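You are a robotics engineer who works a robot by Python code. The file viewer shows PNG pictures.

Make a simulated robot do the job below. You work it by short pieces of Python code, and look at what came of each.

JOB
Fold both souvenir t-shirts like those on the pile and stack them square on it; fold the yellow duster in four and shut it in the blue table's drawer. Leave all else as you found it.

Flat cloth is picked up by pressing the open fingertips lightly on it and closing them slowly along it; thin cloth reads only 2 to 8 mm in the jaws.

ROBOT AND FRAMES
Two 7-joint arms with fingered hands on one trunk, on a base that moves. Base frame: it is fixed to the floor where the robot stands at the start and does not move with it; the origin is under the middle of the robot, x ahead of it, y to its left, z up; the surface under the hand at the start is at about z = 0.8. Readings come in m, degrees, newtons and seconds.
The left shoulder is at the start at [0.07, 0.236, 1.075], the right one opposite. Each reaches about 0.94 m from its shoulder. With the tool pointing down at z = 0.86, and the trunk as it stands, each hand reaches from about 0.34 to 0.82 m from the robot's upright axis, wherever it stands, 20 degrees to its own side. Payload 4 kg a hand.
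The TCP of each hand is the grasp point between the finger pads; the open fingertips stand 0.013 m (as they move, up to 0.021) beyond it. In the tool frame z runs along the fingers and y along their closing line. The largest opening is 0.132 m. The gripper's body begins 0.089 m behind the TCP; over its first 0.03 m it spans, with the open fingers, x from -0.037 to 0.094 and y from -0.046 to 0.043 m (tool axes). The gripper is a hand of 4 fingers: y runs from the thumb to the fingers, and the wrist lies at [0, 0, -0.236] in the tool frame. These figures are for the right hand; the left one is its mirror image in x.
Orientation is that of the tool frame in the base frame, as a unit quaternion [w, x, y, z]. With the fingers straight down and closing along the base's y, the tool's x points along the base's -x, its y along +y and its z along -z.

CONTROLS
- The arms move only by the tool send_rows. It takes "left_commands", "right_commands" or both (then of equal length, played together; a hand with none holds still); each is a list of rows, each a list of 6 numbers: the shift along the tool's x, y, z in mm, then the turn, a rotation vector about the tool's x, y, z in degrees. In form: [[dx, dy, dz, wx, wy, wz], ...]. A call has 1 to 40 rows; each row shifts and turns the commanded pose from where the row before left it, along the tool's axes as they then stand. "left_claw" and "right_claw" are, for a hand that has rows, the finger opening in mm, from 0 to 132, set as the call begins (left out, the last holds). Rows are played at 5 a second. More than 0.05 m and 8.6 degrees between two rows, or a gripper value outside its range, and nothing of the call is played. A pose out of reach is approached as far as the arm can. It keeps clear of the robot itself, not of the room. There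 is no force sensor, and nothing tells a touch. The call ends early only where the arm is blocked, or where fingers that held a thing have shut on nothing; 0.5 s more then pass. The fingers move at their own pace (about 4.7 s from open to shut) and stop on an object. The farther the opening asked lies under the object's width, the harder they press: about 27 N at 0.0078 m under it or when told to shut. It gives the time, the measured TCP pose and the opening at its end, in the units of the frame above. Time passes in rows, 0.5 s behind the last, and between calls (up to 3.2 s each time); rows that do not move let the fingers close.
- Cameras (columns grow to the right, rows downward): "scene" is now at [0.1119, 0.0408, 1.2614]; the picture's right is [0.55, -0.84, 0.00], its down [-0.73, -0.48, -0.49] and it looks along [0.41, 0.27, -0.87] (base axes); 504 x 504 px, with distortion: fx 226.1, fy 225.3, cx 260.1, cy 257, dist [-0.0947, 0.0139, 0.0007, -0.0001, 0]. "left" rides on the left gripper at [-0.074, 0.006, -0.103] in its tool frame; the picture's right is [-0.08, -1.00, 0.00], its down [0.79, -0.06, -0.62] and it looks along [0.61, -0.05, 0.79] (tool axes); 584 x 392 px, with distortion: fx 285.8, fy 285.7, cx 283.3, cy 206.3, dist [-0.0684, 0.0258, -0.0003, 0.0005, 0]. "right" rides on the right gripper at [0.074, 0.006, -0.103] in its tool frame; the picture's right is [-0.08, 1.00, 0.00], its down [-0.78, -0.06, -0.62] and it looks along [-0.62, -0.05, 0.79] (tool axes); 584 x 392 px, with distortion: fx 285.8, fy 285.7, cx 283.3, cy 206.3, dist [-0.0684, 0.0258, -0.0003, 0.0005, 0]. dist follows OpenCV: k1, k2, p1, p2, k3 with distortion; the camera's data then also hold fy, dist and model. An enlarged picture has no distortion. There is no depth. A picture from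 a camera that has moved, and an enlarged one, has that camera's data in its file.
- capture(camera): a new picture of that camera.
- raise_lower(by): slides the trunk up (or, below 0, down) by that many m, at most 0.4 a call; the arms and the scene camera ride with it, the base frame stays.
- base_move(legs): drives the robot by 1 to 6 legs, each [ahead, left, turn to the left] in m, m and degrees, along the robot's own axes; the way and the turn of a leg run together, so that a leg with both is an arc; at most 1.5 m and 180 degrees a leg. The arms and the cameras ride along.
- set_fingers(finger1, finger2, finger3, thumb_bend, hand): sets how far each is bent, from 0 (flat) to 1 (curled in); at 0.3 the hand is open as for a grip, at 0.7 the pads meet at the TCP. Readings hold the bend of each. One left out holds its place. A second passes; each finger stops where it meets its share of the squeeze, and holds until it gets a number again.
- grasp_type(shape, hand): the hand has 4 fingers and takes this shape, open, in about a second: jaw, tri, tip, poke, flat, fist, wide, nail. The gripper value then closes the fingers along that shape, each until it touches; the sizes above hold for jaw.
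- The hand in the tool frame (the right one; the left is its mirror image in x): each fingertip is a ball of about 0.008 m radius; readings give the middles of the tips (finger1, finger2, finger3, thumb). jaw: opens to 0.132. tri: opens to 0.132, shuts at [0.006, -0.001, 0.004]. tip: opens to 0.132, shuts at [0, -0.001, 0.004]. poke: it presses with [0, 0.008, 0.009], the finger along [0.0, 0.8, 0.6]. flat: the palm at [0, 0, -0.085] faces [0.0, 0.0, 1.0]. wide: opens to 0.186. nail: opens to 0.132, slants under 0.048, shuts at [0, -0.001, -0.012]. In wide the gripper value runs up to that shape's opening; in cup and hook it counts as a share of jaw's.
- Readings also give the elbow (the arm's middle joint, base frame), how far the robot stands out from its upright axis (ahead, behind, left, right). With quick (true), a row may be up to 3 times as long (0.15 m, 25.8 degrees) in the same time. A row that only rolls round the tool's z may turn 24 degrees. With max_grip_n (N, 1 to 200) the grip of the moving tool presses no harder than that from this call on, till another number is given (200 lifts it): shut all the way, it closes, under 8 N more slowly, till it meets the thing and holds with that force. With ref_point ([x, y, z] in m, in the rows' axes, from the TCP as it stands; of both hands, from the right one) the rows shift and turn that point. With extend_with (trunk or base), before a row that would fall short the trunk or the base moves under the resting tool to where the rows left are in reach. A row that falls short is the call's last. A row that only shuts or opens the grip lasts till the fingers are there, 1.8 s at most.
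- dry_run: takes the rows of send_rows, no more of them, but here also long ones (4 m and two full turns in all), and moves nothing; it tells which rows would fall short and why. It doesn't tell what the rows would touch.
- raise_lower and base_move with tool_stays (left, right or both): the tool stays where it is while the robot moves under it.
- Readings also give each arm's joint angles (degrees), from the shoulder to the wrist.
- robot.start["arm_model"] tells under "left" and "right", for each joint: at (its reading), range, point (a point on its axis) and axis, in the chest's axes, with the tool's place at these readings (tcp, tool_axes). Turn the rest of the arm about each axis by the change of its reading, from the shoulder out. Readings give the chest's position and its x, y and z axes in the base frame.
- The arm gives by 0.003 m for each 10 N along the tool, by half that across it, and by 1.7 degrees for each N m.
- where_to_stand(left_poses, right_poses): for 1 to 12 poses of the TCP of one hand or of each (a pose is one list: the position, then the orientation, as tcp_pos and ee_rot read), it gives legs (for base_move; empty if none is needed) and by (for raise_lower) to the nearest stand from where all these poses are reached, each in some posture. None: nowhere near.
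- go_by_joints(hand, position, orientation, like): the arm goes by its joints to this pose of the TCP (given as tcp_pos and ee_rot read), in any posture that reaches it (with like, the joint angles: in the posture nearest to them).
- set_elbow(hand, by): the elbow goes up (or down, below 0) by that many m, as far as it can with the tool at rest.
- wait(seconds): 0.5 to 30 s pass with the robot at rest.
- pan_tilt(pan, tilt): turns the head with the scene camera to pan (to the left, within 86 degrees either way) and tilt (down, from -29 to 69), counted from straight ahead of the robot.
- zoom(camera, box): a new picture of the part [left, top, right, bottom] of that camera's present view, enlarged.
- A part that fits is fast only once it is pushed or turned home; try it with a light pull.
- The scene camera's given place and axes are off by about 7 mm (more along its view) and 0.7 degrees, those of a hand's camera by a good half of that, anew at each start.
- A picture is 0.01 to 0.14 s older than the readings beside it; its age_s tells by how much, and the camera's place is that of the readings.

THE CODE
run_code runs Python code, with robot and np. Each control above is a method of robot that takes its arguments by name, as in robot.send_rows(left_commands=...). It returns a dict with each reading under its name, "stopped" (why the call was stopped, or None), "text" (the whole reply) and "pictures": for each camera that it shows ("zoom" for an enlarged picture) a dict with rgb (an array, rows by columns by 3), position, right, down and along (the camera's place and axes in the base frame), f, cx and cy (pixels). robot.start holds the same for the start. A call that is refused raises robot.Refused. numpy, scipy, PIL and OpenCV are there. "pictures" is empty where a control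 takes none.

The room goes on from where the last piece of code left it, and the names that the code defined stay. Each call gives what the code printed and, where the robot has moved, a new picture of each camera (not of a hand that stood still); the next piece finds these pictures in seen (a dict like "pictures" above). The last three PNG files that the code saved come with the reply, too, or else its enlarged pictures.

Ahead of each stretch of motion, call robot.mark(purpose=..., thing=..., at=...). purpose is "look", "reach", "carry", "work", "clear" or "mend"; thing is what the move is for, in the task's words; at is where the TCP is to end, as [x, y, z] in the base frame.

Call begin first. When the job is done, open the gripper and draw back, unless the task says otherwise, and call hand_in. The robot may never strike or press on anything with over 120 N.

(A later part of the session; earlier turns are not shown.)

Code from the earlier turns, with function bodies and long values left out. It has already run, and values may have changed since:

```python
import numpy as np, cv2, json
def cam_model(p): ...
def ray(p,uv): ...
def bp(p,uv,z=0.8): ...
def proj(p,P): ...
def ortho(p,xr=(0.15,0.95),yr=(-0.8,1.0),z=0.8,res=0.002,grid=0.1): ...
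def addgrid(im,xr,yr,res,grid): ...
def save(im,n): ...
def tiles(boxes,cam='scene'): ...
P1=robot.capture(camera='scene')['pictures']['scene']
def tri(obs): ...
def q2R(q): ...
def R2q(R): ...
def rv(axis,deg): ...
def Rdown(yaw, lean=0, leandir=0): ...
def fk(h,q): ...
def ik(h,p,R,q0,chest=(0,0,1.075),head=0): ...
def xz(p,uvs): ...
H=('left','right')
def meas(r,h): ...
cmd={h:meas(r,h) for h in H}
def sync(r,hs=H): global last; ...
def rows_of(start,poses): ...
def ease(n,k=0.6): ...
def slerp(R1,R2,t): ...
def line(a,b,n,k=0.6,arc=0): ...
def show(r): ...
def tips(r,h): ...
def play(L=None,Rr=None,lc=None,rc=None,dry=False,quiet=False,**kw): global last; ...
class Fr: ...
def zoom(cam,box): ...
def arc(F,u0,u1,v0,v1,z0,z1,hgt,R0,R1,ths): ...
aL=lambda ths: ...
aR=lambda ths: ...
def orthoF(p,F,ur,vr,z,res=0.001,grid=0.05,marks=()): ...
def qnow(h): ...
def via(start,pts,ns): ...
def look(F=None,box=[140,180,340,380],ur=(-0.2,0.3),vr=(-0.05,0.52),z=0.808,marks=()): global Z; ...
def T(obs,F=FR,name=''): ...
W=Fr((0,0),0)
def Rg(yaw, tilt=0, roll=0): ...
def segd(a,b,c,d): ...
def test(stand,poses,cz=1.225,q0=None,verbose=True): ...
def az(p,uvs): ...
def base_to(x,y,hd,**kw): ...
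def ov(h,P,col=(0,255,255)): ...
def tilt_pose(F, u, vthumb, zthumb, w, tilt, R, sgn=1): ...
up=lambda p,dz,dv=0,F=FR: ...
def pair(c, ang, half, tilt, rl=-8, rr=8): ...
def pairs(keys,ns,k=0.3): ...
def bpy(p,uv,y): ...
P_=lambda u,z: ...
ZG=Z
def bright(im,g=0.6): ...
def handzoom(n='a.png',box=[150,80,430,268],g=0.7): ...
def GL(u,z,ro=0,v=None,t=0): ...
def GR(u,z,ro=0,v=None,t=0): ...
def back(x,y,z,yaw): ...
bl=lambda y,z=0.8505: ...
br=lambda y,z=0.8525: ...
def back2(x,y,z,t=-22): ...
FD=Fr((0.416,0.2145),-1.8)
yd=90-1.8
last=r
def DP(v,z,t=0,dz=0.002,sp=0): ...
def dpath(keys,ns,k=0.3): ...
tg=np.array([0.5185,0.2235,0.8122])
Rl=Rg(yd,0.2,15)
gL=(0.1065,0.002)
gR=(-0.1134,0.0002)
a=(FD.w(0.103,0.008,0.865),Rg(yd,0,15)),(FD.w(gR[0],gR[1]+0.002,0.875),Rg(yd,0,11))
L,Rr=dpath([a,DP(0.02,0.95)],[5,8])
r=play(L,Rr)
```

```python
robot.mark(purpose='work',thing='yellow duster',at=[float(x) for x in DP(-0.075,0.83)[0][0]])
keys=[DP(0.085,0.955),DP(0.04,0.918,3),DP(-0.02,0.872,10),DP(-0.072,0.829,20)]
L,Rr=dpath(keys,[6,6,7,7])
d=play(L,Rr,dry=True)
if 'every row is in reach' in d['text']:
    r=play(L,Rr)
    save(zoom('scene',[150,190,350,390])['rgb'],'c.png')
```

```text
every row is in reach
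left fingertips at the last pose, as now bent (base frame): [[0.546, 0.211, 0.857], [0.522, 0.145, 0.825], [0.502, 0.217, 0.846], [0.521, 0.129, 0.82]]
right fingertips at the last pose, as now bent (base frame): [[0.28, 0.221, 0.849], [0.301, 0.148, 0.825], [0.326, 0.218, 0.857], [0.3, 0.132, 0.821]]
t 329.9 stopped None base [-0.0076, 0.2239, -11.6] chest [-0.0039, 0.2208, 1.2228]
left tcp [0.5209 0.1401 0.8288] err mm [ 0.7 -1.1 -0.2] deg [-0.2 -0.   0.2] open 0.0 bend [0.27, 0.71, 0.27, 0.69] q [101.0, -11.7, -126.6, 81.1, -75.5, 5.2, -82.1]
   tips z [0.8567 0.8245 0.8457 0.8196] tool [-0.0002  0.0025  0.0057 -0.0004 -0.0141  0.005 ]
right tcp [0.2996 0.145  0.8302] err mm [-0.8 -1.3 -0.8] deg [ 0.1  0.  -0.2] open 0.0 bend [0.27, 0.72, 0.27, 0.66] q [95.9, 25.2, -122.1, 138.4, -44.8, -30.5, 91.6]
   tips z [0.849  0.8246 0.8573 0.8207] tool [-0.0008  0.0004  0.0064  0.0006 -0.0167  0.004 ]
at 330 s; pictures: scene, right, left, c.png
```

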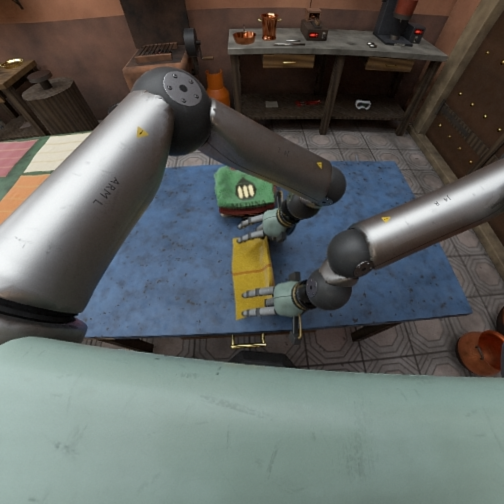

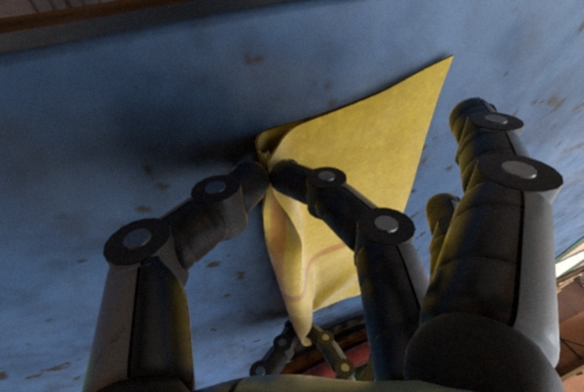

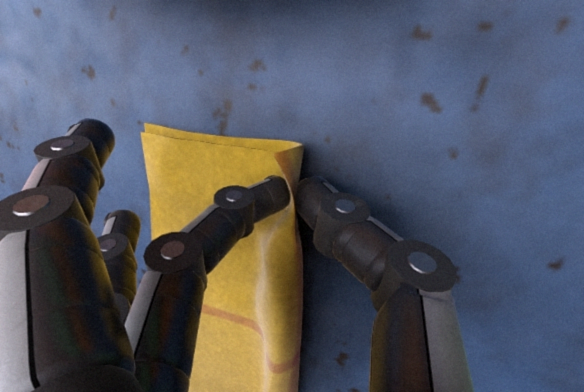

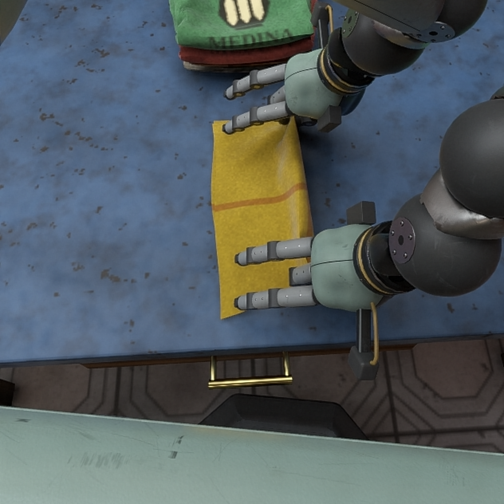

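```python
robot.mark(purpose='work',thing='yellow duster',at=[float(x) for x in DP(-0.085,0.832)[0][0]])
L,Rr=dpath([DP(-0.078,0.830,14),DP(-0.086,0.830,4)],[4,5])
r=play(L,Rr,lc=56,rc=56)
Z=zoom('scene',[190,215,320,345]);save(Z['rgb'],'c.png')
print(tips(r,'left').round(4),tips(r,'right').round(4))
```

```text
t 332.2 stopped None base [-0.0076, 0.2239, -11.6] chest [-0.0036, 0.2214, 1.2232]
left tcp [0.5203 0.1264 0.8292] err mm [ 0.5 -0.8 -0.8] deg [-0.1 -0.   0.1] open 0.0552 bend [0.01, 0.53, 0.0, 0.54] q [102.2, 0.9, -122.6, 93.8, -64.0, -4.0, -78.6]
   tips z [0.8547 0.8258 0.8427 0.823 ] tool [-0.0004  0.0358  0.0062 -0.0004 -0.0368  0.0039]
right tcp [0.2997 0.1319 0.8314] err mm [-0.3 -0.4 -0.6] deg [0.1 0.2 0. ] open 0.056 bend [0.04, 0.53, 0.02, 0.53] q [102.4, 6.9, -120.4, 135.5, -61.1, -22.6, 113.2]
   tips z [0.8425 0.8295 0.8537 0.8258] tool [ 0.0002  0.0363  0.0045 -0.0003 -0.0387  0.003 ]
[[0.5424 0.2268 0.8547]
 [0.5233 0.1624 0.8258]
 [0.4979 0.2293 0.8427]
 [0.5206 0.0899 0.823 ]] [[0.2784 0.2303 0.8425]
 [0.3015 0.1684 0.8295]
 [0.3238 0.2309 0.8537]
 [0.2994 0.0935 0.8258]]
at 332 s; pictures: scene, right, left, c.png
```

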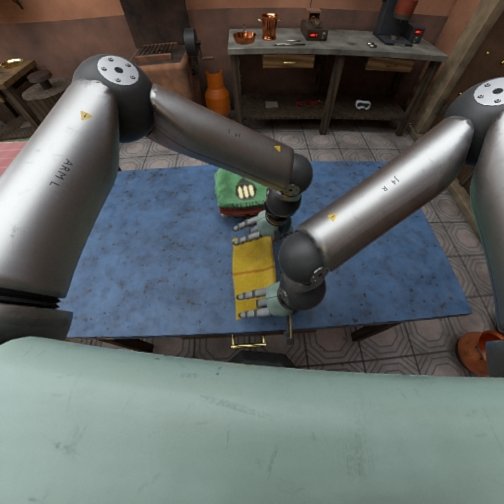

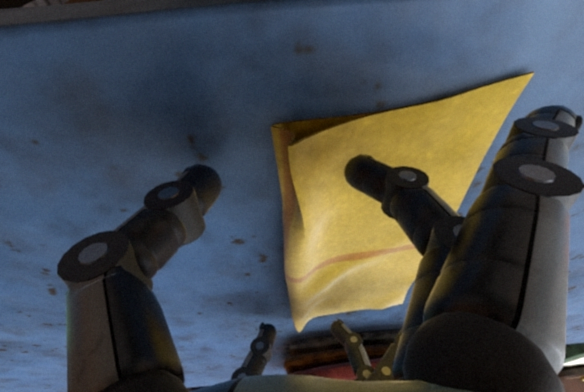

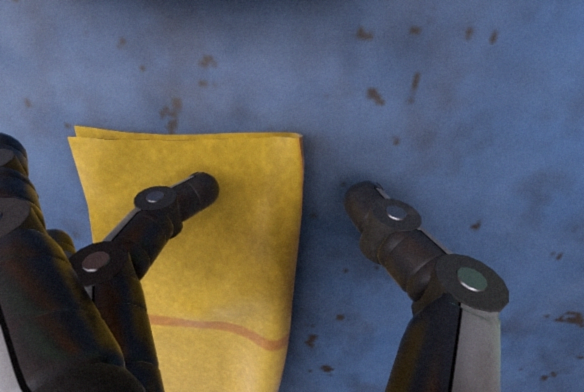

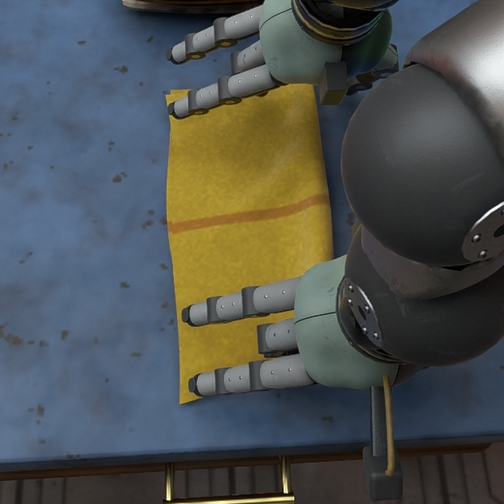

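```python
Pb=seen['left'];Zb=Z
robot.mark(purpose='work',thing='yellow duster',at=[float(x) for x in DP(-0.10,0.82)[0][0]])
L,Rr=dpath([DP(-0.079,0.8197,-2,dz=0.0003),DP(-0.097,0.8197,-2,dz=0.0003)],[4,5])
r=play(L,Rr)
Z=zoom('scene',[190,215,320,345]);save(Z['rgb'],'c.png')
print(tips(r,'left').round(4),tips(r,'right').round(4))
```

```text
t 334.2 stopped None base [-0.0076, 0.2239, -11.6] chest [-0.0038, 0.2215, 1.2232]
left tcp [0.52   0.116  0.8199] err mm [ 0.5 -0.2  0.2] deg [ 0.  -0.1  0. ] open 0.0552 bend [0.01, 0.53, 0.0, 0.54] q [100.6, 4.5, -122.1, 96.0, -58.9, -8.0, -79.2]
   tips z [0.8349 0.8128 0.8228 0.8175] tool [-0.0004  0.0358  0.0062 -0.0004 -0.0368  0.0039]
right tcp [0.2995 0.1213 0.8194] err mm [-0.1 -0.  -0.6] deg [ 0.1  0.2 -0.1] open 0.0568 bend [0.01, 0.53, 0.02, 0.53] q [101.8, 1.8, -121.6, 132.8, -65.4, -20.4, 116.4]
   tips z [0.8244 0.8142 0.8312 0.8178] tool [-0.0003  0.0374  0.0041 -0.0003 -0.0387  0.003 ]
[[0.5423 0.2184 0.8349]
 [0.5231 0.1515 0.8128]
 [0.4977 0.2198 0.8228]
 [0.5203 0.0791 0.8175]] [[0.2778 0.2254 0.8244]
 [0.3018 0.1585 0.8142]
 [0.3238 0.222  0.8312]
 [0.2991 0.0825 0.8178]]
at 334 s; pictures: scene, right, left, c.png
```

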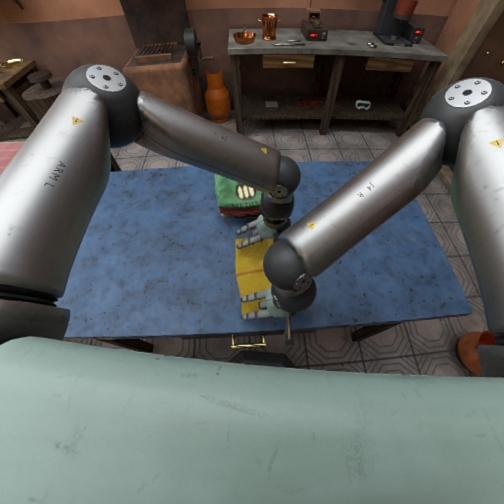

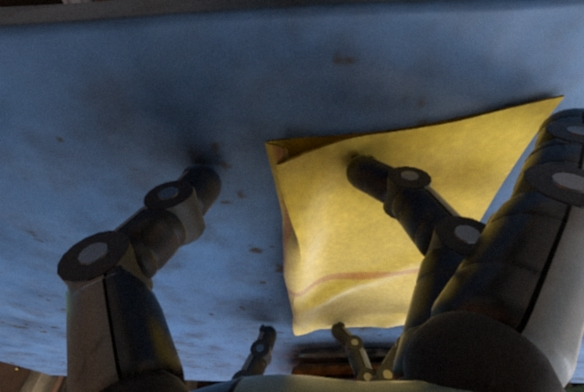

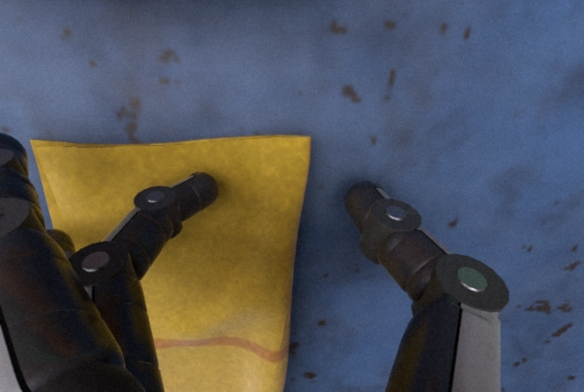

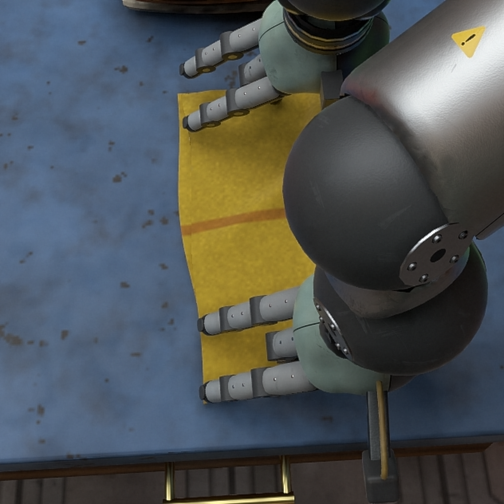

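```python
Z2=zoom('scene',[222,235,292,305]);save(Z2['rgb'],'a.png')
save(np.hstack([zoom('left',[0,110,220,258])['rgb'],zoom('left',[80,270,262,392])['rgb']]),'b.png')
save(bright(np.hstack([zoom('right',[400,60,584,184])['rgb'],zoom('right',[250,220,450,354])['rgb']]),0.9),'c.png')
```

```text
at 334 s; pictures: a.png, b.png, c.png
```

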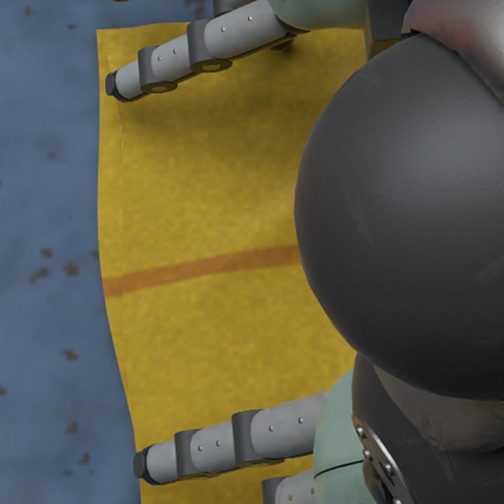

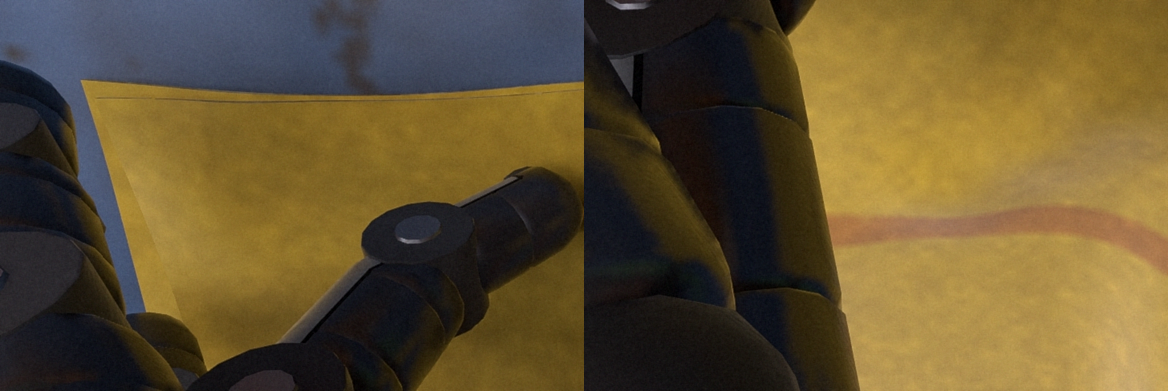

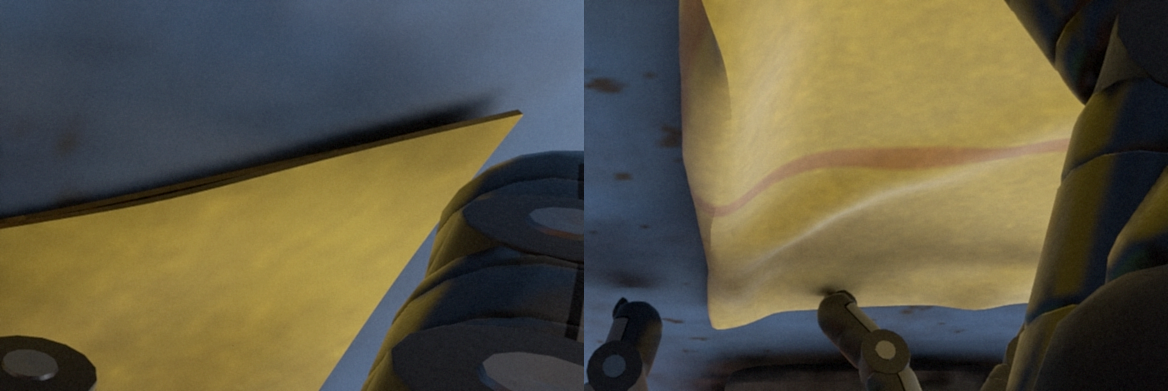

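```python
S0=robot.start['pictures']
save(np.hstack([S0['scene']['rgb'],P1['rgb']]),'a.png')
save(np.hstack([S0['left']['rgb'],S0['right']['rgb']]),'b.png')
ZH=zoom('scene',[205,310,295,400]);save(np.hstack([ZH['rgb'],ZG['rgb']]),'c.png')
print(S0['left']['position'],S0['left']['along'],S0['right']['position'],S0['right']['along'])
```

```text
[0.3923 0.4692 1.0002] [-0.6118 -0.0443 -0.7898] [0.4817 0.05   1.0213] [ 0.6099 -0.0414 -0.7914]
at 334 s; pictures: a.png, b.png, c.png
```

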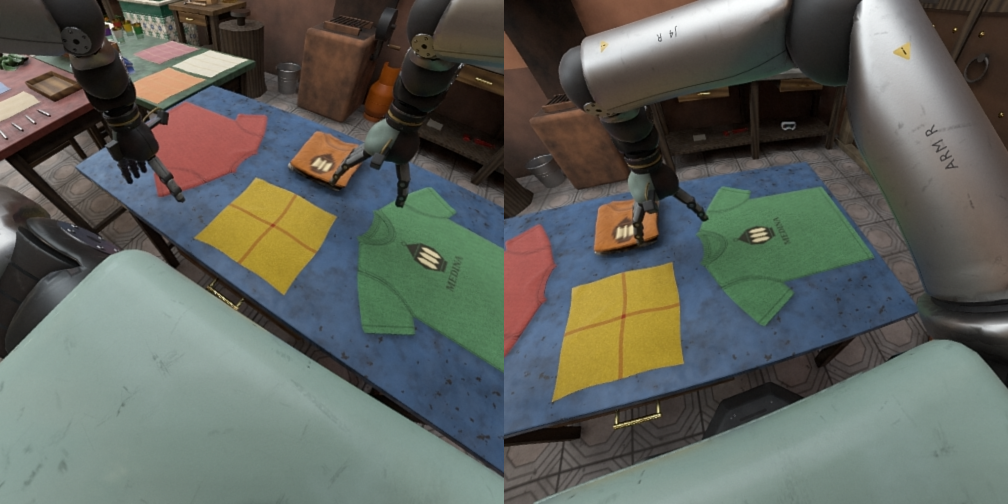

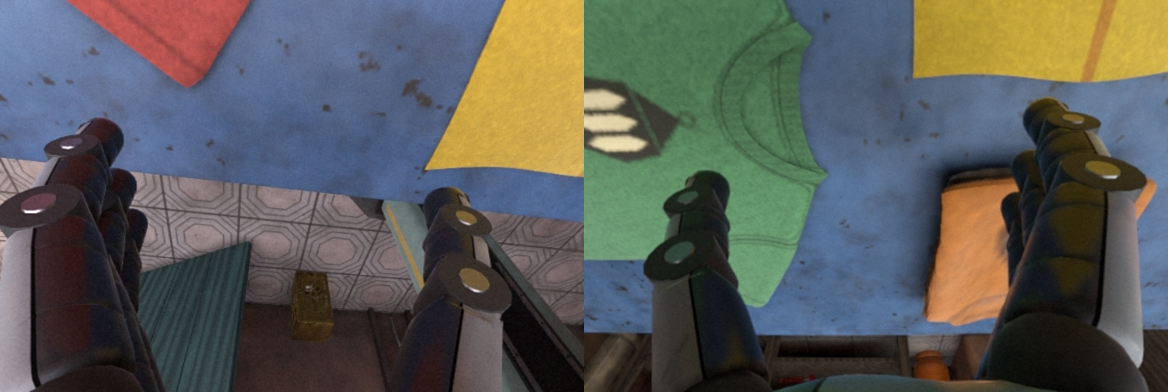

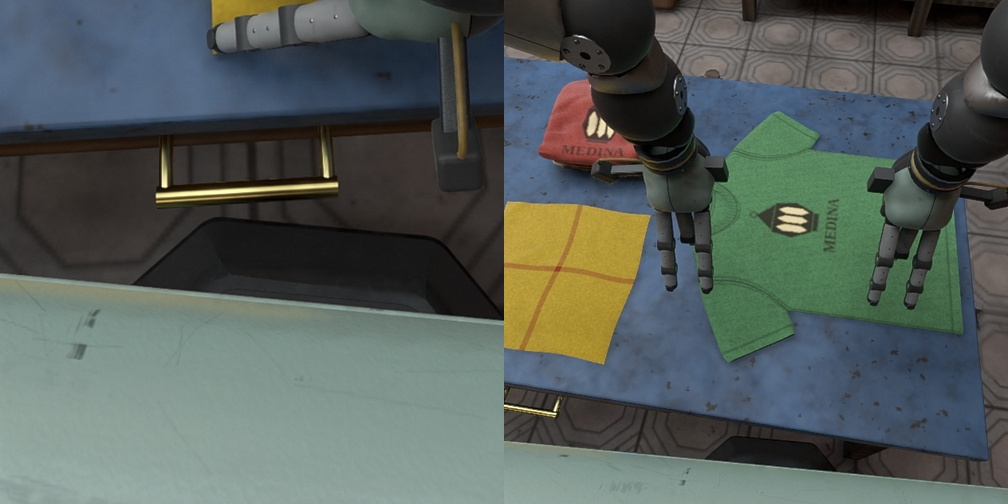

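```python
A=T([(ZH,(338,186)),(ZG,(54,415))],W,'bar right end')
A2=T([(ZH,(338,186)),(P1,(156,417.5))],W,'bar right end P1')
B=T([(ZH,(156,198)),(P1,(110,425.5))],W,'bar left end P1')
print(bp(S0['left'],[(250,241),(140,272),(295,271),(327,272),(250,305),(370,308)],0.0).round(3))
save(ortho(S0['left'],(-1.6,0.0),(-0.5,1.2),0.0,0.003,0.2),'a.png')
print(bp(ZH,[(0,128),(250,117),(430,108)],0.8).round(4))
```

```text
bar right end uv [0.2138 0.175 ] z 0.7107 res [0.0005 0.0005]
bar right end P1 uv [0.2095 0.1754] z 0.7213 res [0.0033 0.0033]
bar left end P1 uv [0.2201 0.2756] z 0.7136 res [0.0008 0.0008]
[[-0.611  0.559  0.   ]
 [-0.908  1.17   0.   ]
 [-0.818  0.316  0.   ]
 [-0.813  0.142  0.   ]
 [-1.164  0.557  0.   ]
 [-1.139 -0.188  0.   ]]
[[0.248  0.3419 0.8   ]
 [0.2389 0.2181 0.8   ]
 [0.2328 0.1281 0.8   ]]
at 334 s; pictures: a.png
```

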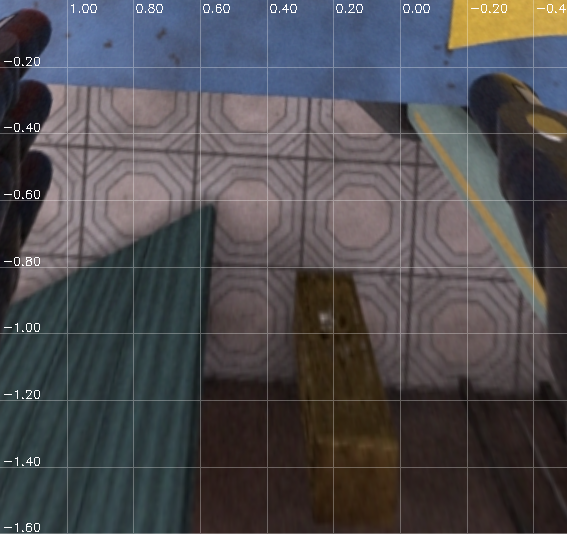

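```python
Pc=seen['left'];Pd=seen['right']
print('open edge at stripe',bp(Z2,[(105,288),(122,285),(97,30),(99,200),(135,440)],0.803).round(4))
print('fold',bp(Pc,[(289,356),(310,137),(31,140)],0.808).round(4))
print('near',bp(Pd,[(265,143),(564,96),(284,260)],0.805).round(4))
T([(Pc,(288,356)),(Pd,(294,290))],W,'stripe at fold')
q0={h:np.array(last[h+'_joint angles']) for h in H}
keys=[[0.41,0.119,0.82,-91.8,0.11,-2,15,11],[0.41,0.135,0.87,-70,0.10,0,8,10],[0.41,0.17,0.87,-20,0.07,0,-6,9],[0.41,0.178,0.84,-3,0.0575,0,-9,9],[0.41,0.178,0.815,-3,0.0575,0,-9,9],[0.39,0.178,0.955,-3,0.0575,0,-9,9],[0.29,0.178,0.955,-3,0.0575,0,-9,9],[0.35,0.178,0.90,-3,0.0575,6,-9,9],[0.44,0.178,0.83,-3,0.0575,20,-9,9]]
poses=[(str(k[:4]),)+pair(k[:3],*k[3:]) for k in keys]
for st in [(-0.008,0.224,-11.6),(-0.12,0.2,-3),(-0.2,0.2,-3)]:
    test(st,poses,q0=q0)
```

```text
open edge at stripe [[0.4066 0.2404 0.803 ]
 [0.4072 0.2333 0.803 ]
 [0.5359 0.2358 0.803 ]
 [0.4483 0.2403 0.803 ]
 [0.3393 0.2329 0.803 ]]
fold [[0.4034 0.1076 0.808 ]
 [0.5444 0.1055 0.808 ]
 [0.5397 0.2309 0.808 ]]
near [[0.2821 0.1138 0.805 ]
 [0.2703 0.2317 0.805 ]
 [0.3819 0.1116 0.805 ]]
stripe at fold uv [0.4119 0.1126] z 0.8143 res [0.0035 0.0035]
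(-0.008, 0.224, -11.6) 1.225 worst 14.5
[0.41, 0.119, 0.82, -91.8] | l [  96.    7. -116.   93.  -64.  -11.  -84.] e0 a0 | r [ 102.    2. -122.  132.  -65.  -20.  115.] e0 a0 d 0.195
[0.41, 0.135, 0.87, -70] | l [ 107.   10. -121.  100.  -64.    5.  -60.] e0 a0 | r [ 107.   17. -118.  136.  -61.  -14.   83.] e0 a0 d 0.204
[0.41, 0.17, 0.87, -20] | l [ 104.   31. -116.  118.  -62.    3.  -13.] e0 a0 | r [ 102.   23. -113.  120.  -60.   -1.   13.] e0 a0 d 0.187
[0.41, 0.178, 0.84, -3] | l [  96.   35. -113.  122.  -61.   -6.    3.] e0 a0 | r [  97.   20. -113.  111.  -59.    1.   -9.] e0 a0 d 0.172
[0.41, 0.178, 0.815, -3] | l [  91.   35. -112.  120.  -61.  -10.    1.] e0 a0 | r [  93.   19. -113.  109.  -60.   -2.  -11.] e0 a0 d 0.172
[0.39, 0.178, 0.955, -3] | l [ 116.   35. -112.  132.  -62.    9.   15.] e0 a0 | r [ 115.   22. -111.  121.  -59.   14.    1.] e0 a0 d 0.172
[0.29, 0.178, 0.955, -3] | l [ 94.  30. -84. 144. -84.   5.  33.] e11 a2 | r [ 117.   24. -108.  140.  -59.    8.   17.] e0 a0 d 0.162
[0.35, 0.178, 0.9, -3] | l [ 106.   34. -112.  132.  -61.    5.   15.] e0 a0 | r [ 107.   22. -113.  122.  -59.   11.    1.] e0 a0 d 0.172
[0.44, 0.178, 0.83, -3] | l [  95.   30. -116.   99.  -61.   23.  -11.] e0 a0 | r [  97.    8. -120.   83.  -61.   32.  -21.] e0 a0 d 0.172
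(-0.12, 0.2, -3) 1.225 worst 0.0
[0.41, 0.119, 0.82, -91.8] | l [  89.   -4. -111.   59.  -64.   -4. -113.] e0 a0 | r [ 100.   12. -121.  118.  -64.  -14.  101.] e0 a0 d 0.174
[0.41, 0.135, 0.87, -70] | l [ 100.   -2. -120.   65.  -66.   14.  -88.] e0 a0 | r [ 105.   24. -117.  122.  -62.   -8.   71.] e0 a0 d 0.200
[0.41, 0.17, 0.87, -20] | l [ 102.   18. -117.   88.  -62.   16.  -36.] e0 a0 | r [ 101.   25. -114.  103.  -61.    5.    4.] e0 a0 d 0.187
[0.41, 0.178, 0.84, -3] | l [  96.   23. -113.   94.  -60.    7.  -19.] e0 a0 | r [  96.   21. -113.   93.  -60.    7.  -17.] e0 a0 d 0.172
[0.41, 0.178, 0.815, -3] | l [  92.   23. -112.   92.  -60.    5.  -21.] e0 a0 | r [  92.   21. -112.   91.  -60.    5.  -19.] e0 a0 d 0.172
[0.39, 0.178, 0.955, -3] | l [ 113.   25. -115.  104.  -61.   19.   -9.] e0 a0 | r [ 113.   23. -115.  103.  -61.   19.   -8.] e0 a0 d 0.172
[0.29, 0.178, 0.955, -3] | l [ 115.   29. -112.  125.  -61.   12.    6.] e0 a0 | r [ 115.   28. -112.  124.  -61.   12.    6.] e0 a0 d 0.172
[0.35, 0.178, 0.9, -3] | l [ 106.   25. -115.  106.  -60.   17.   -8.] e0 a0 | r [ 106.   23. -115.  105.  -60.   17.   -7.] e0 a0 d 0.172
[0.44, 0.178, 0.83, -3] | l [  95.    5. -128.   58.  -63.   45.  -33.] e0 a0 | r [  95.    3. -128.   57.  -63.   46.  -31.] e0 a0 d 0.172
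(-0.2, 0.2, -3) 1.225 worst 18.9
[0.41, 0.119, 0.82, -91.8] | l [  88.  -20. -142.   27.  -48.   31. -112.] e0 a0 | r [  98.   13. -119.  103.  -64.   -9.   87.] e0 a0 d 0.117
[0.41, 0.135, 0.87, -70] | l [  96.  -17. -143.   32.  -57.   40.  -95.] e0 a0 | r [ 103.   22. -116.  105.  -62.   -2.   59.] e0 a0 d 0.161
[0.41, 0.17, 0.87, -20] | l [  99.    9. -120.   63.  -64.   25.  -49.] e0 a0 | r [  99.   19. -114.   83.  -61.   12.   -7.] e0 a0 d 0.187
[0.41, 0.178, 0.84, -3] | l [  94.   16. -114.   72.  -62.   16.  -31.] e0 a0 | r [  94.   12. -114.   70.  -62.   16.  -29.] e0 a0 d 0.172
[0.41, 0.178, 0.815, -3] | l [  91.   15. -113.   70.  -61.   14.  -33.] e0 a0 | r [  91.   12. -113.   68.  -62.   14.  -31.] e0 a0 d 0.172
[0.39, 0.178, 0.955, -3] | l [ 111.   18. -118.   84.  -62.   26.  -22.] e0 a0 | r [ 111.   15. -118.   82.  -62.   26.  -20.] e0 a0 d 0.172
[0.29, 0.178, 0.955, -3] | l [ 114.   26. -115.  108.  -61.   17.   -6.] e0 a0 | r [ 114.   24. -114.  108.  -61.   17.   -5.] e0 a0 d 0.172
[0.35, 0.178, 0.9, -3] | l [ 105.   19. -118.   86.  -61.   25.  -20.] e0 a0 | r [ 105.   16. -118.   85.  -61.   25.  -19.] e0 a0 d 0.172
[0.44, 0.178, 0.83, -3] | l [  91.   -7. -147.   31.  -56.   67.  -36.] e11 a3 | r [  91.  -10. -147.   31.  -54.   67.  -33.] e13 a3 d 0.182
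at 334 s; pictures: none, as the robot has not moved
```

```python
hv=[0.408,0.181,0.838,2,0.0575,0,-9,9]
keys=[[0.41,0.119,0.82,-91.8,0.11,-2,15,11],[0.41,0.125,0.856,-84,0.108,0,13,11],[0.41,0.16,0.875,-42,0.085,0,1,10],[0.408,0.179,0.858,-4,0.06,0,-8,9],hv]
L,Rr=pairs(keys,[4,7,7,3],k=0.15)
d=play(L,Rr,dry=True)
if 'every row is in reach' in d['text']:
    robot.mark(purpose='reach',thing='yellow duster',at=[0.406,0.238,0.815])
    r=play(L,Rr,lc=44,rc=44)
    Z=zoom('scene',[190,215,320,345]);save(Z['rgb'],'c.png')
    print(tips(r,'left').round(4),tips(r,'right').round(4))
    handzoom('a.png',[130,70,430,272],0.8)
```

```text
every row is in reach
left fingertips at the last pose, as now bent (base frame): [[0.302, 0.259, 0.847], [0.37, 0.235, 0.832], [0.304, 0.213, 0.854], [0.443, 0.238, 0.834]]
right fingertips at the last pose, as now bent (base frame): [[0.308, 0.094, 0.847], [0.373, 0.122, 0.833], [0.308, 0.14, 0.852], [0.448, 0.125, 0.835]]
t 339.5 stopped None base [-0.0076, 0.2239, -11.6] chest [-0.0034, 0.2225, 1.2231]
left tcp [0.4069 0.2385 0.8376] err mm [ 0.9  0.  -0.4] deg [-0.  -0.1 -0. ] open 0.0434 bend [0.02, 0.57, 0.01, 0.57] q [94.3, 35.6, -110.7, 125.2, -64.2, -9.5, 10.2]
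   tips z [0.8448 0.832  0.8537 0.8347] tool [ 0.      0.031   0.0056 -0.0001 -0.0314  0.003 ]
right tcp [0.4094 0.1229 0.8379] err mm [-0.6 -0.6 -0.1] deg [ 0.   0.1 -0.2] open 0.0431 bend [0.01, 0.57, 0.01, 0.57] q [107.2, 14.1, -125.5, 112.4, -46.3, 5.6, -8.4]
   tips z [0.846  0.833  0.8538 0.8337] tool [ 0.0002  0.0283  0.005   0.0001 -0.0329  0.0042]
[[0.3051 0.2597 0.8448]
 [0.376  0.2366 0.832 ]
 [0.3047 0.2144 0.8537]
 [0.4383 0.2392 0.8347]] [[0.3066 0.0951 0.846 ]
 [0.3811 0.1226 0.833 ]
 [0.3062 0.1411 0.8538]
 [0.4423 0.1245 0.8337]]
at 340 s; pictures: scene, right, left, c.png, a.png
```

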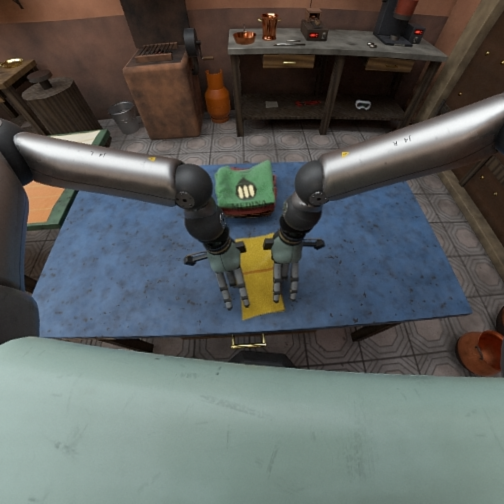

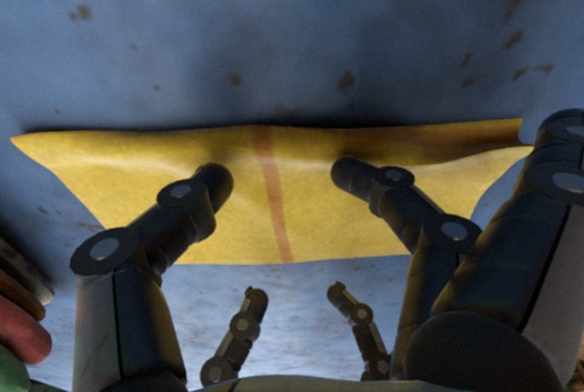

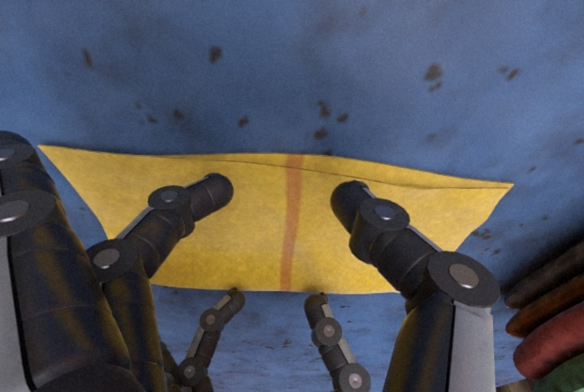

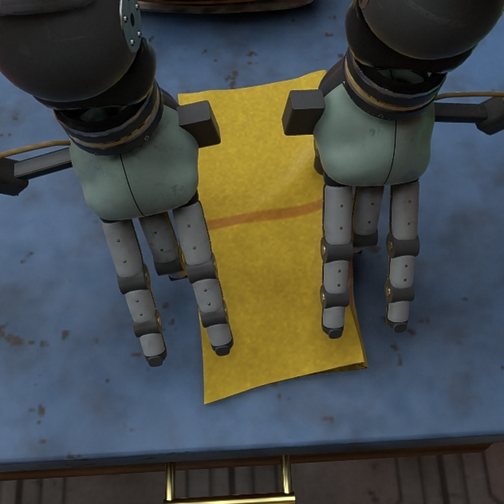

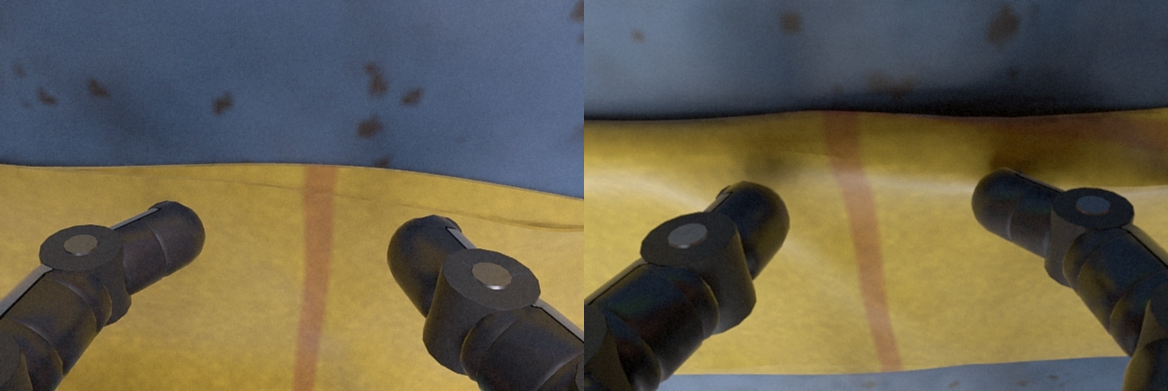

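```python
HL=seen['left'];HR=seen['right']
zl=zoom('left',[170,120,400,275]);zr=zoom('right',[160,100,420,275])
a=ortho(zl,(0.34,0.48),(0.19,0.27),0.8035,0.0002,0.01)
b=ortho(zr,(0.34,0.48),(0.08,0.16),0.808,0.0002,0.01)
save(bright(np.hstack([a,b]),0.9),'a.png')
T([(HL,(296,154)),(HR,(287,263))],W,'stripe open edge')
T([(HL,(286,291)),(HR,(262,126))],W,'stripe fold edge')
print('corners L',bp(HL,[(38,146),(513,184),(509,188)],0.803).round(4))
print('corners R',bp(HR,[(10,138),(522,118),(533,145)],0.806).round(4))
print('scene',bp(Z,[(179,94),(325,71),(367,367),(204,404)],0.804).round(4))
```

```text
stripe open edge uv [0.4126 0.2375] z 0.8033 res [0.0013 0.0013]
stripe fold edge uv [0.4215 0.1025] z 0.8141 res [0.0032 0.0032]
corners L [[0.2738 0.2272 0.803 ]
 [0.5469 0.232  0.803 ]
 [0.5467 0.2287 0.803 ]]
corners R [[0.5494 0.1053 0.806 ]
 [0.2901 0.1079 0.806 ]
 [0.2745 0.1246 0.806 ]]
scene [[0.535  0.2352 0.804 ]
 [0.5445 0.1079 0.804 ]
 [0.2836 0.1159 0.804 ]
 [0.2708 0.2341 0.804 ]]
at 340 s; pictures: a.png
```

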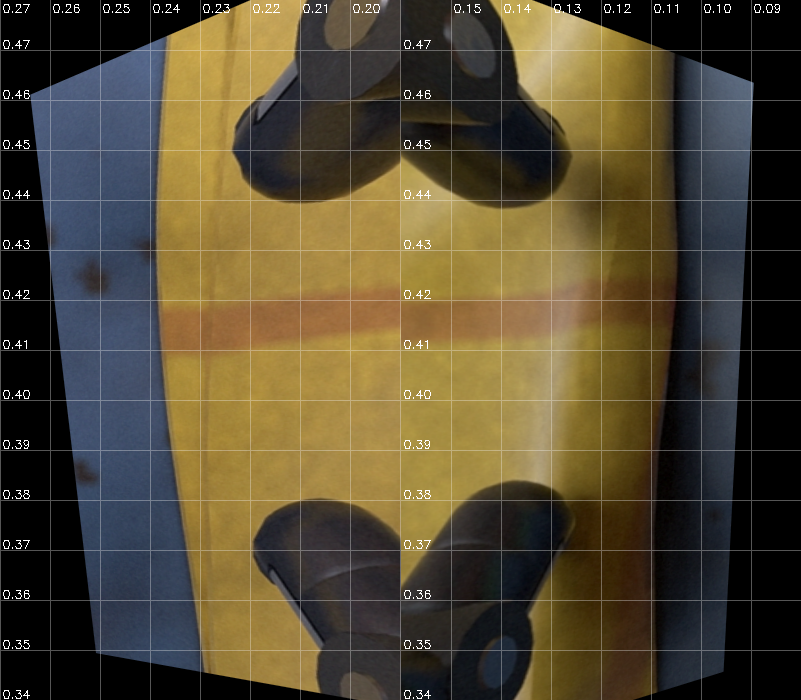

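```python
im=zl['rgb'].copy()
tp=tips(last,'left')
for p,rad in ((tp[1],0.008),(tp[3],0.008)):
    uv=proj(zl,p[None])[0];dd=np.linalg.norm(p-np.array(zl['position']))
    cv2.circle(im,(int(uv[0]),int(uv[1])),int(zl['f']*rad/dd),(255,0,0),1)
save(bright(im,0.7),'b.png')
gl=np.array([0.4135,0.2335,0.8145]);gr=np.array([0.4165,0.1215,0.8165])
RL=Rg(180.5,0.3,-9);RR=Rg(182,0.3,9)
L=via(cmd['left'],[(gl+[0,0,0.008],RL),(gl,RL)],[3,3]);Rr=via(cmd['right'],[(gr+[0,0,0.008],RR),(gr,RR)],[3,3])
r=play(L,Rr)
print(tips(r,'left').round(4),tips(r,'right').round(4))
handzoom('a.png',[170,110,400,265],0.8)
```

```text
t 341.2 stopped None base [-0.0076, 0.2239, -11.6] chest [-0.0044, 0.2227, 1.2236]
left tcp [0.4138 0.2335 0.8157] err mm [0.3 0.  1.2] deg [-0.  -0.2  0.1] open 0.044 bend [0.02, 0.57, 0.01, 0.57] q [91.6, 34.4, -111.7, 121.2, -62.3, -10.5, 5.7]
   tips z [0.8233 0.8102 0.8322 0.8127] tool [ 0.      0.031   0.0056 -0.0001 -0.0314  0.003 ]
right tcp [0.4164 0.1205 0.819 ] err mm [-0.1 -1.   2.5] deg [ 0.1 -0.4 -0.1] open 0.044 bend [0.01, 0.57, 0.01, 0.57] q [104.7, 13.6, -126.8, 109.6, -45.3, 4.6, -10.6]
   tips z [0.8267 0.8135 0.8345 0.816 ] tool [ 0.0002  0.0304  0.0055  0.0003 -0.0312  0.0031]
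[[0.3126 0.2572 0.8233]
 [0.3828 0.2323 0.8102]
 [0.3111 0.2119 0.8322]
 [0.4452 0.2334 0.8127]] [[0.3136 0.0926 0.8267]
 [0.386  0.1202 0.8135]
 [0.3131 0.1385 0.8345]
 [0.4476 0.1217 0.816 ]]
at 341 s; pictures: scene, right, left, b.png, a.png
```

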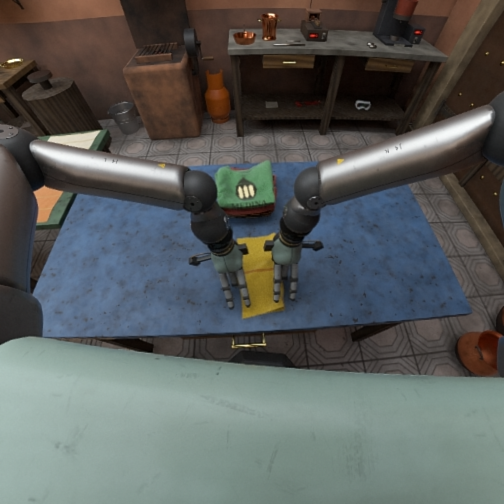

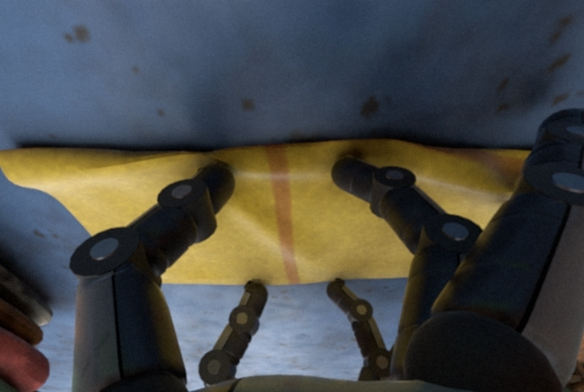

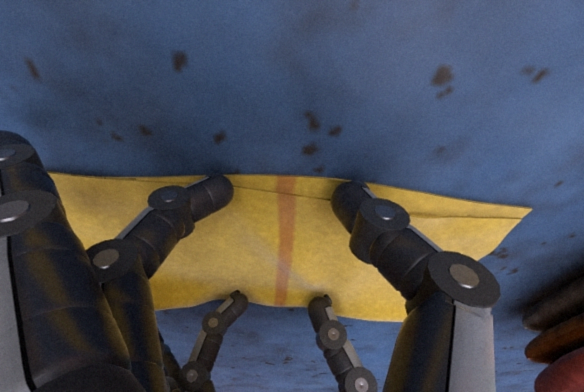

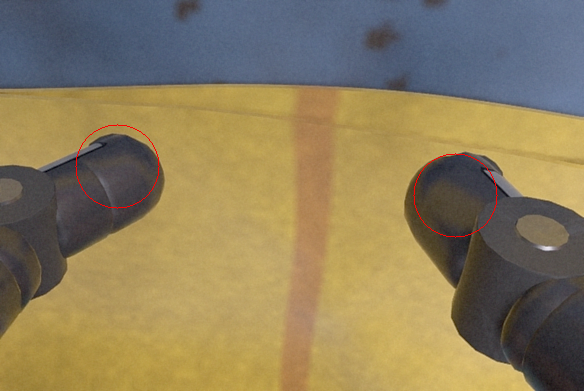

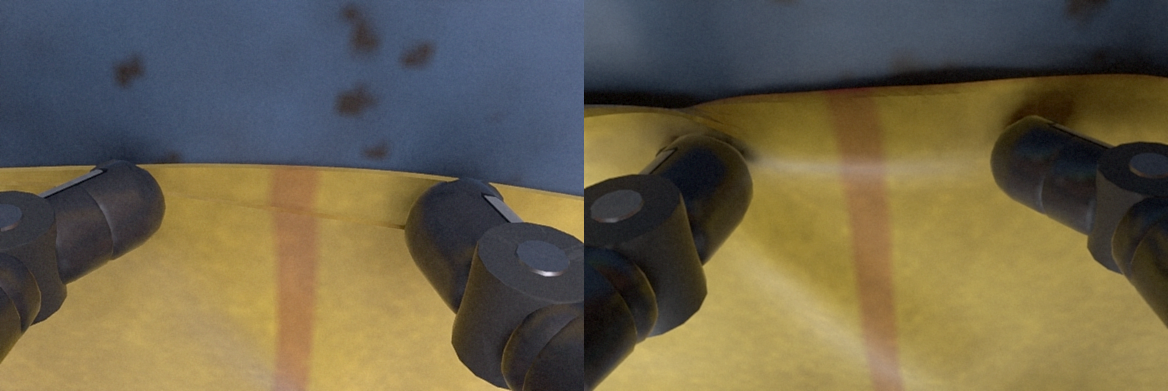

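```python
gl=np.array([0.4135,0.2328,0.8122]);gr=np.array([0.4165,0.1215,0.8158])
RL=Rg(180.5,0.8,-9);RR=Rg(182,0.8,9)
r=play([(gl,RL)],[(gr,RR)])
handzoom('b.png',[170,110,400,265],0.8)
r=play([(gl,RL)]*9,[(gr,RR)]*9,lc=0,rc=0)
print(tips(r,'left').round(4),tips(r,'right').round(4))
handzoom('a.png',[170,110,400,265],0.8)
```

```text
t 341.9 stopped None base [-0.0076, 0.2239, -11.6] chest [-0.0049, 0.2227, 1.2235]
left tcp [0.414  0.2333 0.8155] err mm [0.5 0.5 3.3] deg [ 0.  -0.3  0.1] open 0.0445 bend [0.02, 0.57, 0.01, 0.56] q [91.5, 34.4, -111.6, 120.9, -62.3, -10.1, 5.5]
   tips z [0.8236 0.8102 0.8325 0.8123] tool [ 0.      0.031   0.0056 -0.0001 -0.0314  0.003 ]
right tcp [0.4167 0.1207 0.8189] err mm [ 0.2 -0.8  3.1] deg [ 0.1 -0.5  0.2] open 0.0442 bend [0.01, 0.57, 0.01, 0.57] q [104.7, 13.4, -126.8, 109.1, -45.3, 5.3, -11.2]
   tips z [0.8274 0.8136 0.8352 0.8156] tool [ 0.0002  0.0304  0.0055  0.0003 -0.0312  0.0031]
t 346.9 stopped None base [-0.0076, 0.2239, -11.6] chest [-0.0043, 0.2223, 1.2234]
left tcp [0.4157 0.2316 0.8152] err mm [ 2.2 -1.2  3. ] deg [-0.1 -0.6  0.1] open 0.0 bend [0.27, 0.73, 0.23, 0.67] q [91.5, 34.3, -111.6, 120.8, -62.1, -10.3, 5.3]
   tips z [0.8071 0.812  0.8179 0.8121] tool [ 0.0006  0.0002  0.0033 -0.0005 -0.0132  0.003 ]
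right tcp [0.4163 0.1209 0.818 ] err mm [-0.2 -0.6  2.2] deg [ 0.2 -0.4  0.5] open 0.0092 bend [0.27, 0.73, 0.27, 0.64] q [104.6, 13.4, -126.8, 109.1, -45.2, 5.3, -11.3]
   tips z [0.8118 0.8147 0.8185 0.8158] tool [-0.0005  0.0007  0.0034 -0.0005 -0.0165  0.0022]
[[0.3381 0.2535 0.8071]
 [0.4155 0.2305 0.812 ]
 [0.3351 0.2082 0.8179]
 [0.4289 0.2317 0.8121]] [[0.3391 0.0945 0.8118]
 [0.4155 0.1219 0.8147]
 [0.3395 0.1409 0.8185]
 [0.4327 0.1225 0.8158]]
at 347 s; pictures: scene, right, left, b.png, a.png
```

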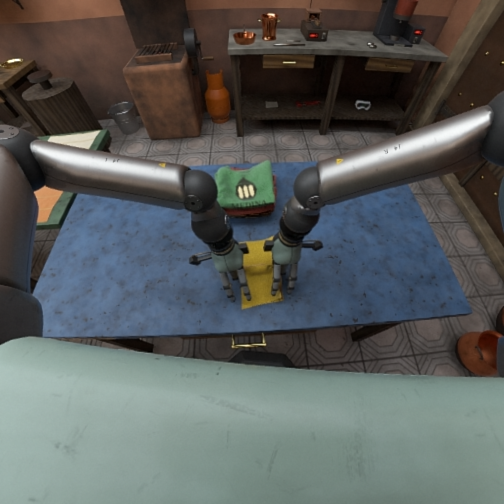

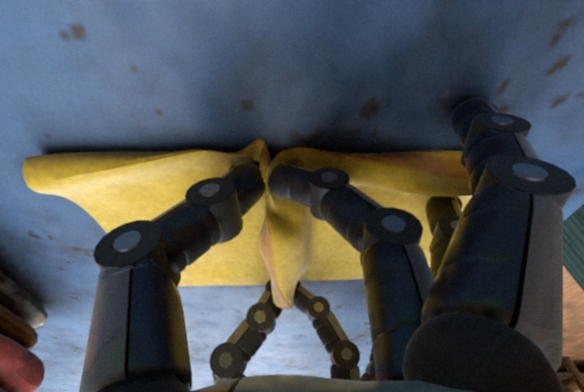

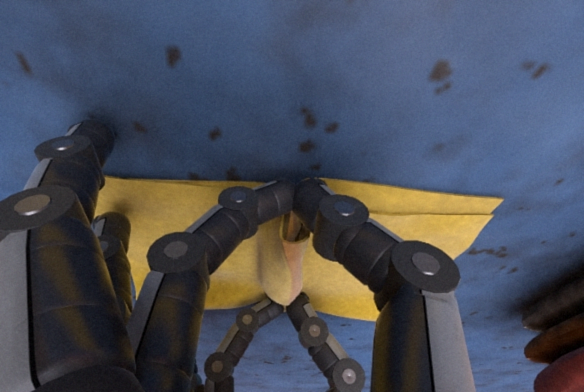

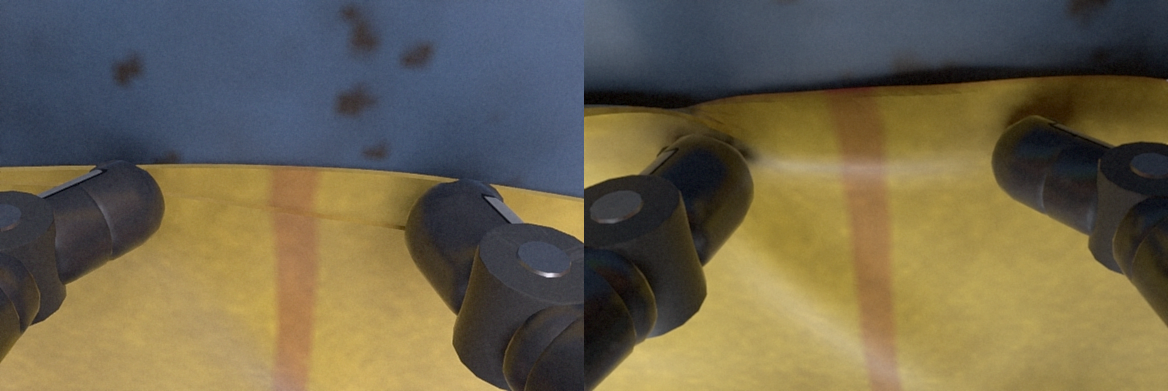

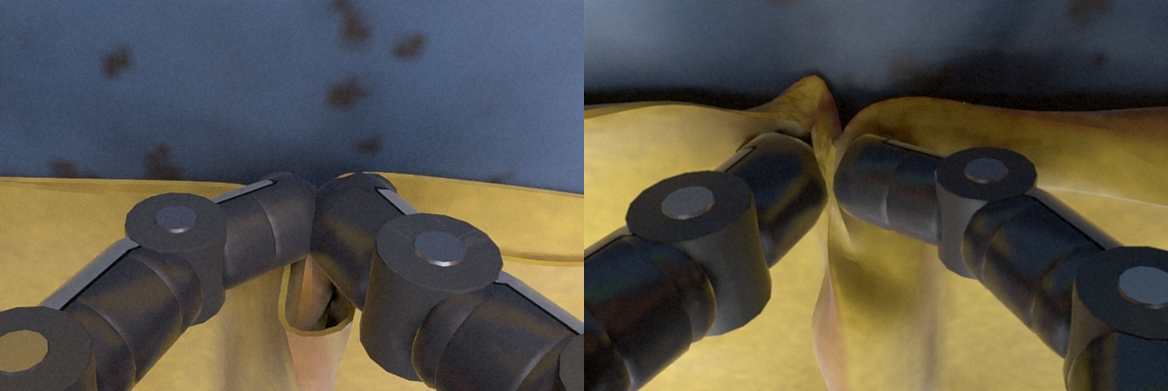

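```python
save(bright(np.hstack([zoom('left',[235,165,355,246])['rgb'],zoom('left',[215,195,375,320])['rgb']]),0.6),'a.png')
save(bright(np.hstack([zoom('right',[215,240,355,334])['rgb'],zoom('right',[200,125,340,219])['rgb']]),0.6),'b.png')
Z=zoom('scene',[215,235,305,325]);save(Z['rgb'],'c.png')
```

```text
at 347 s; pictures: a.png, b.png, c.png
```

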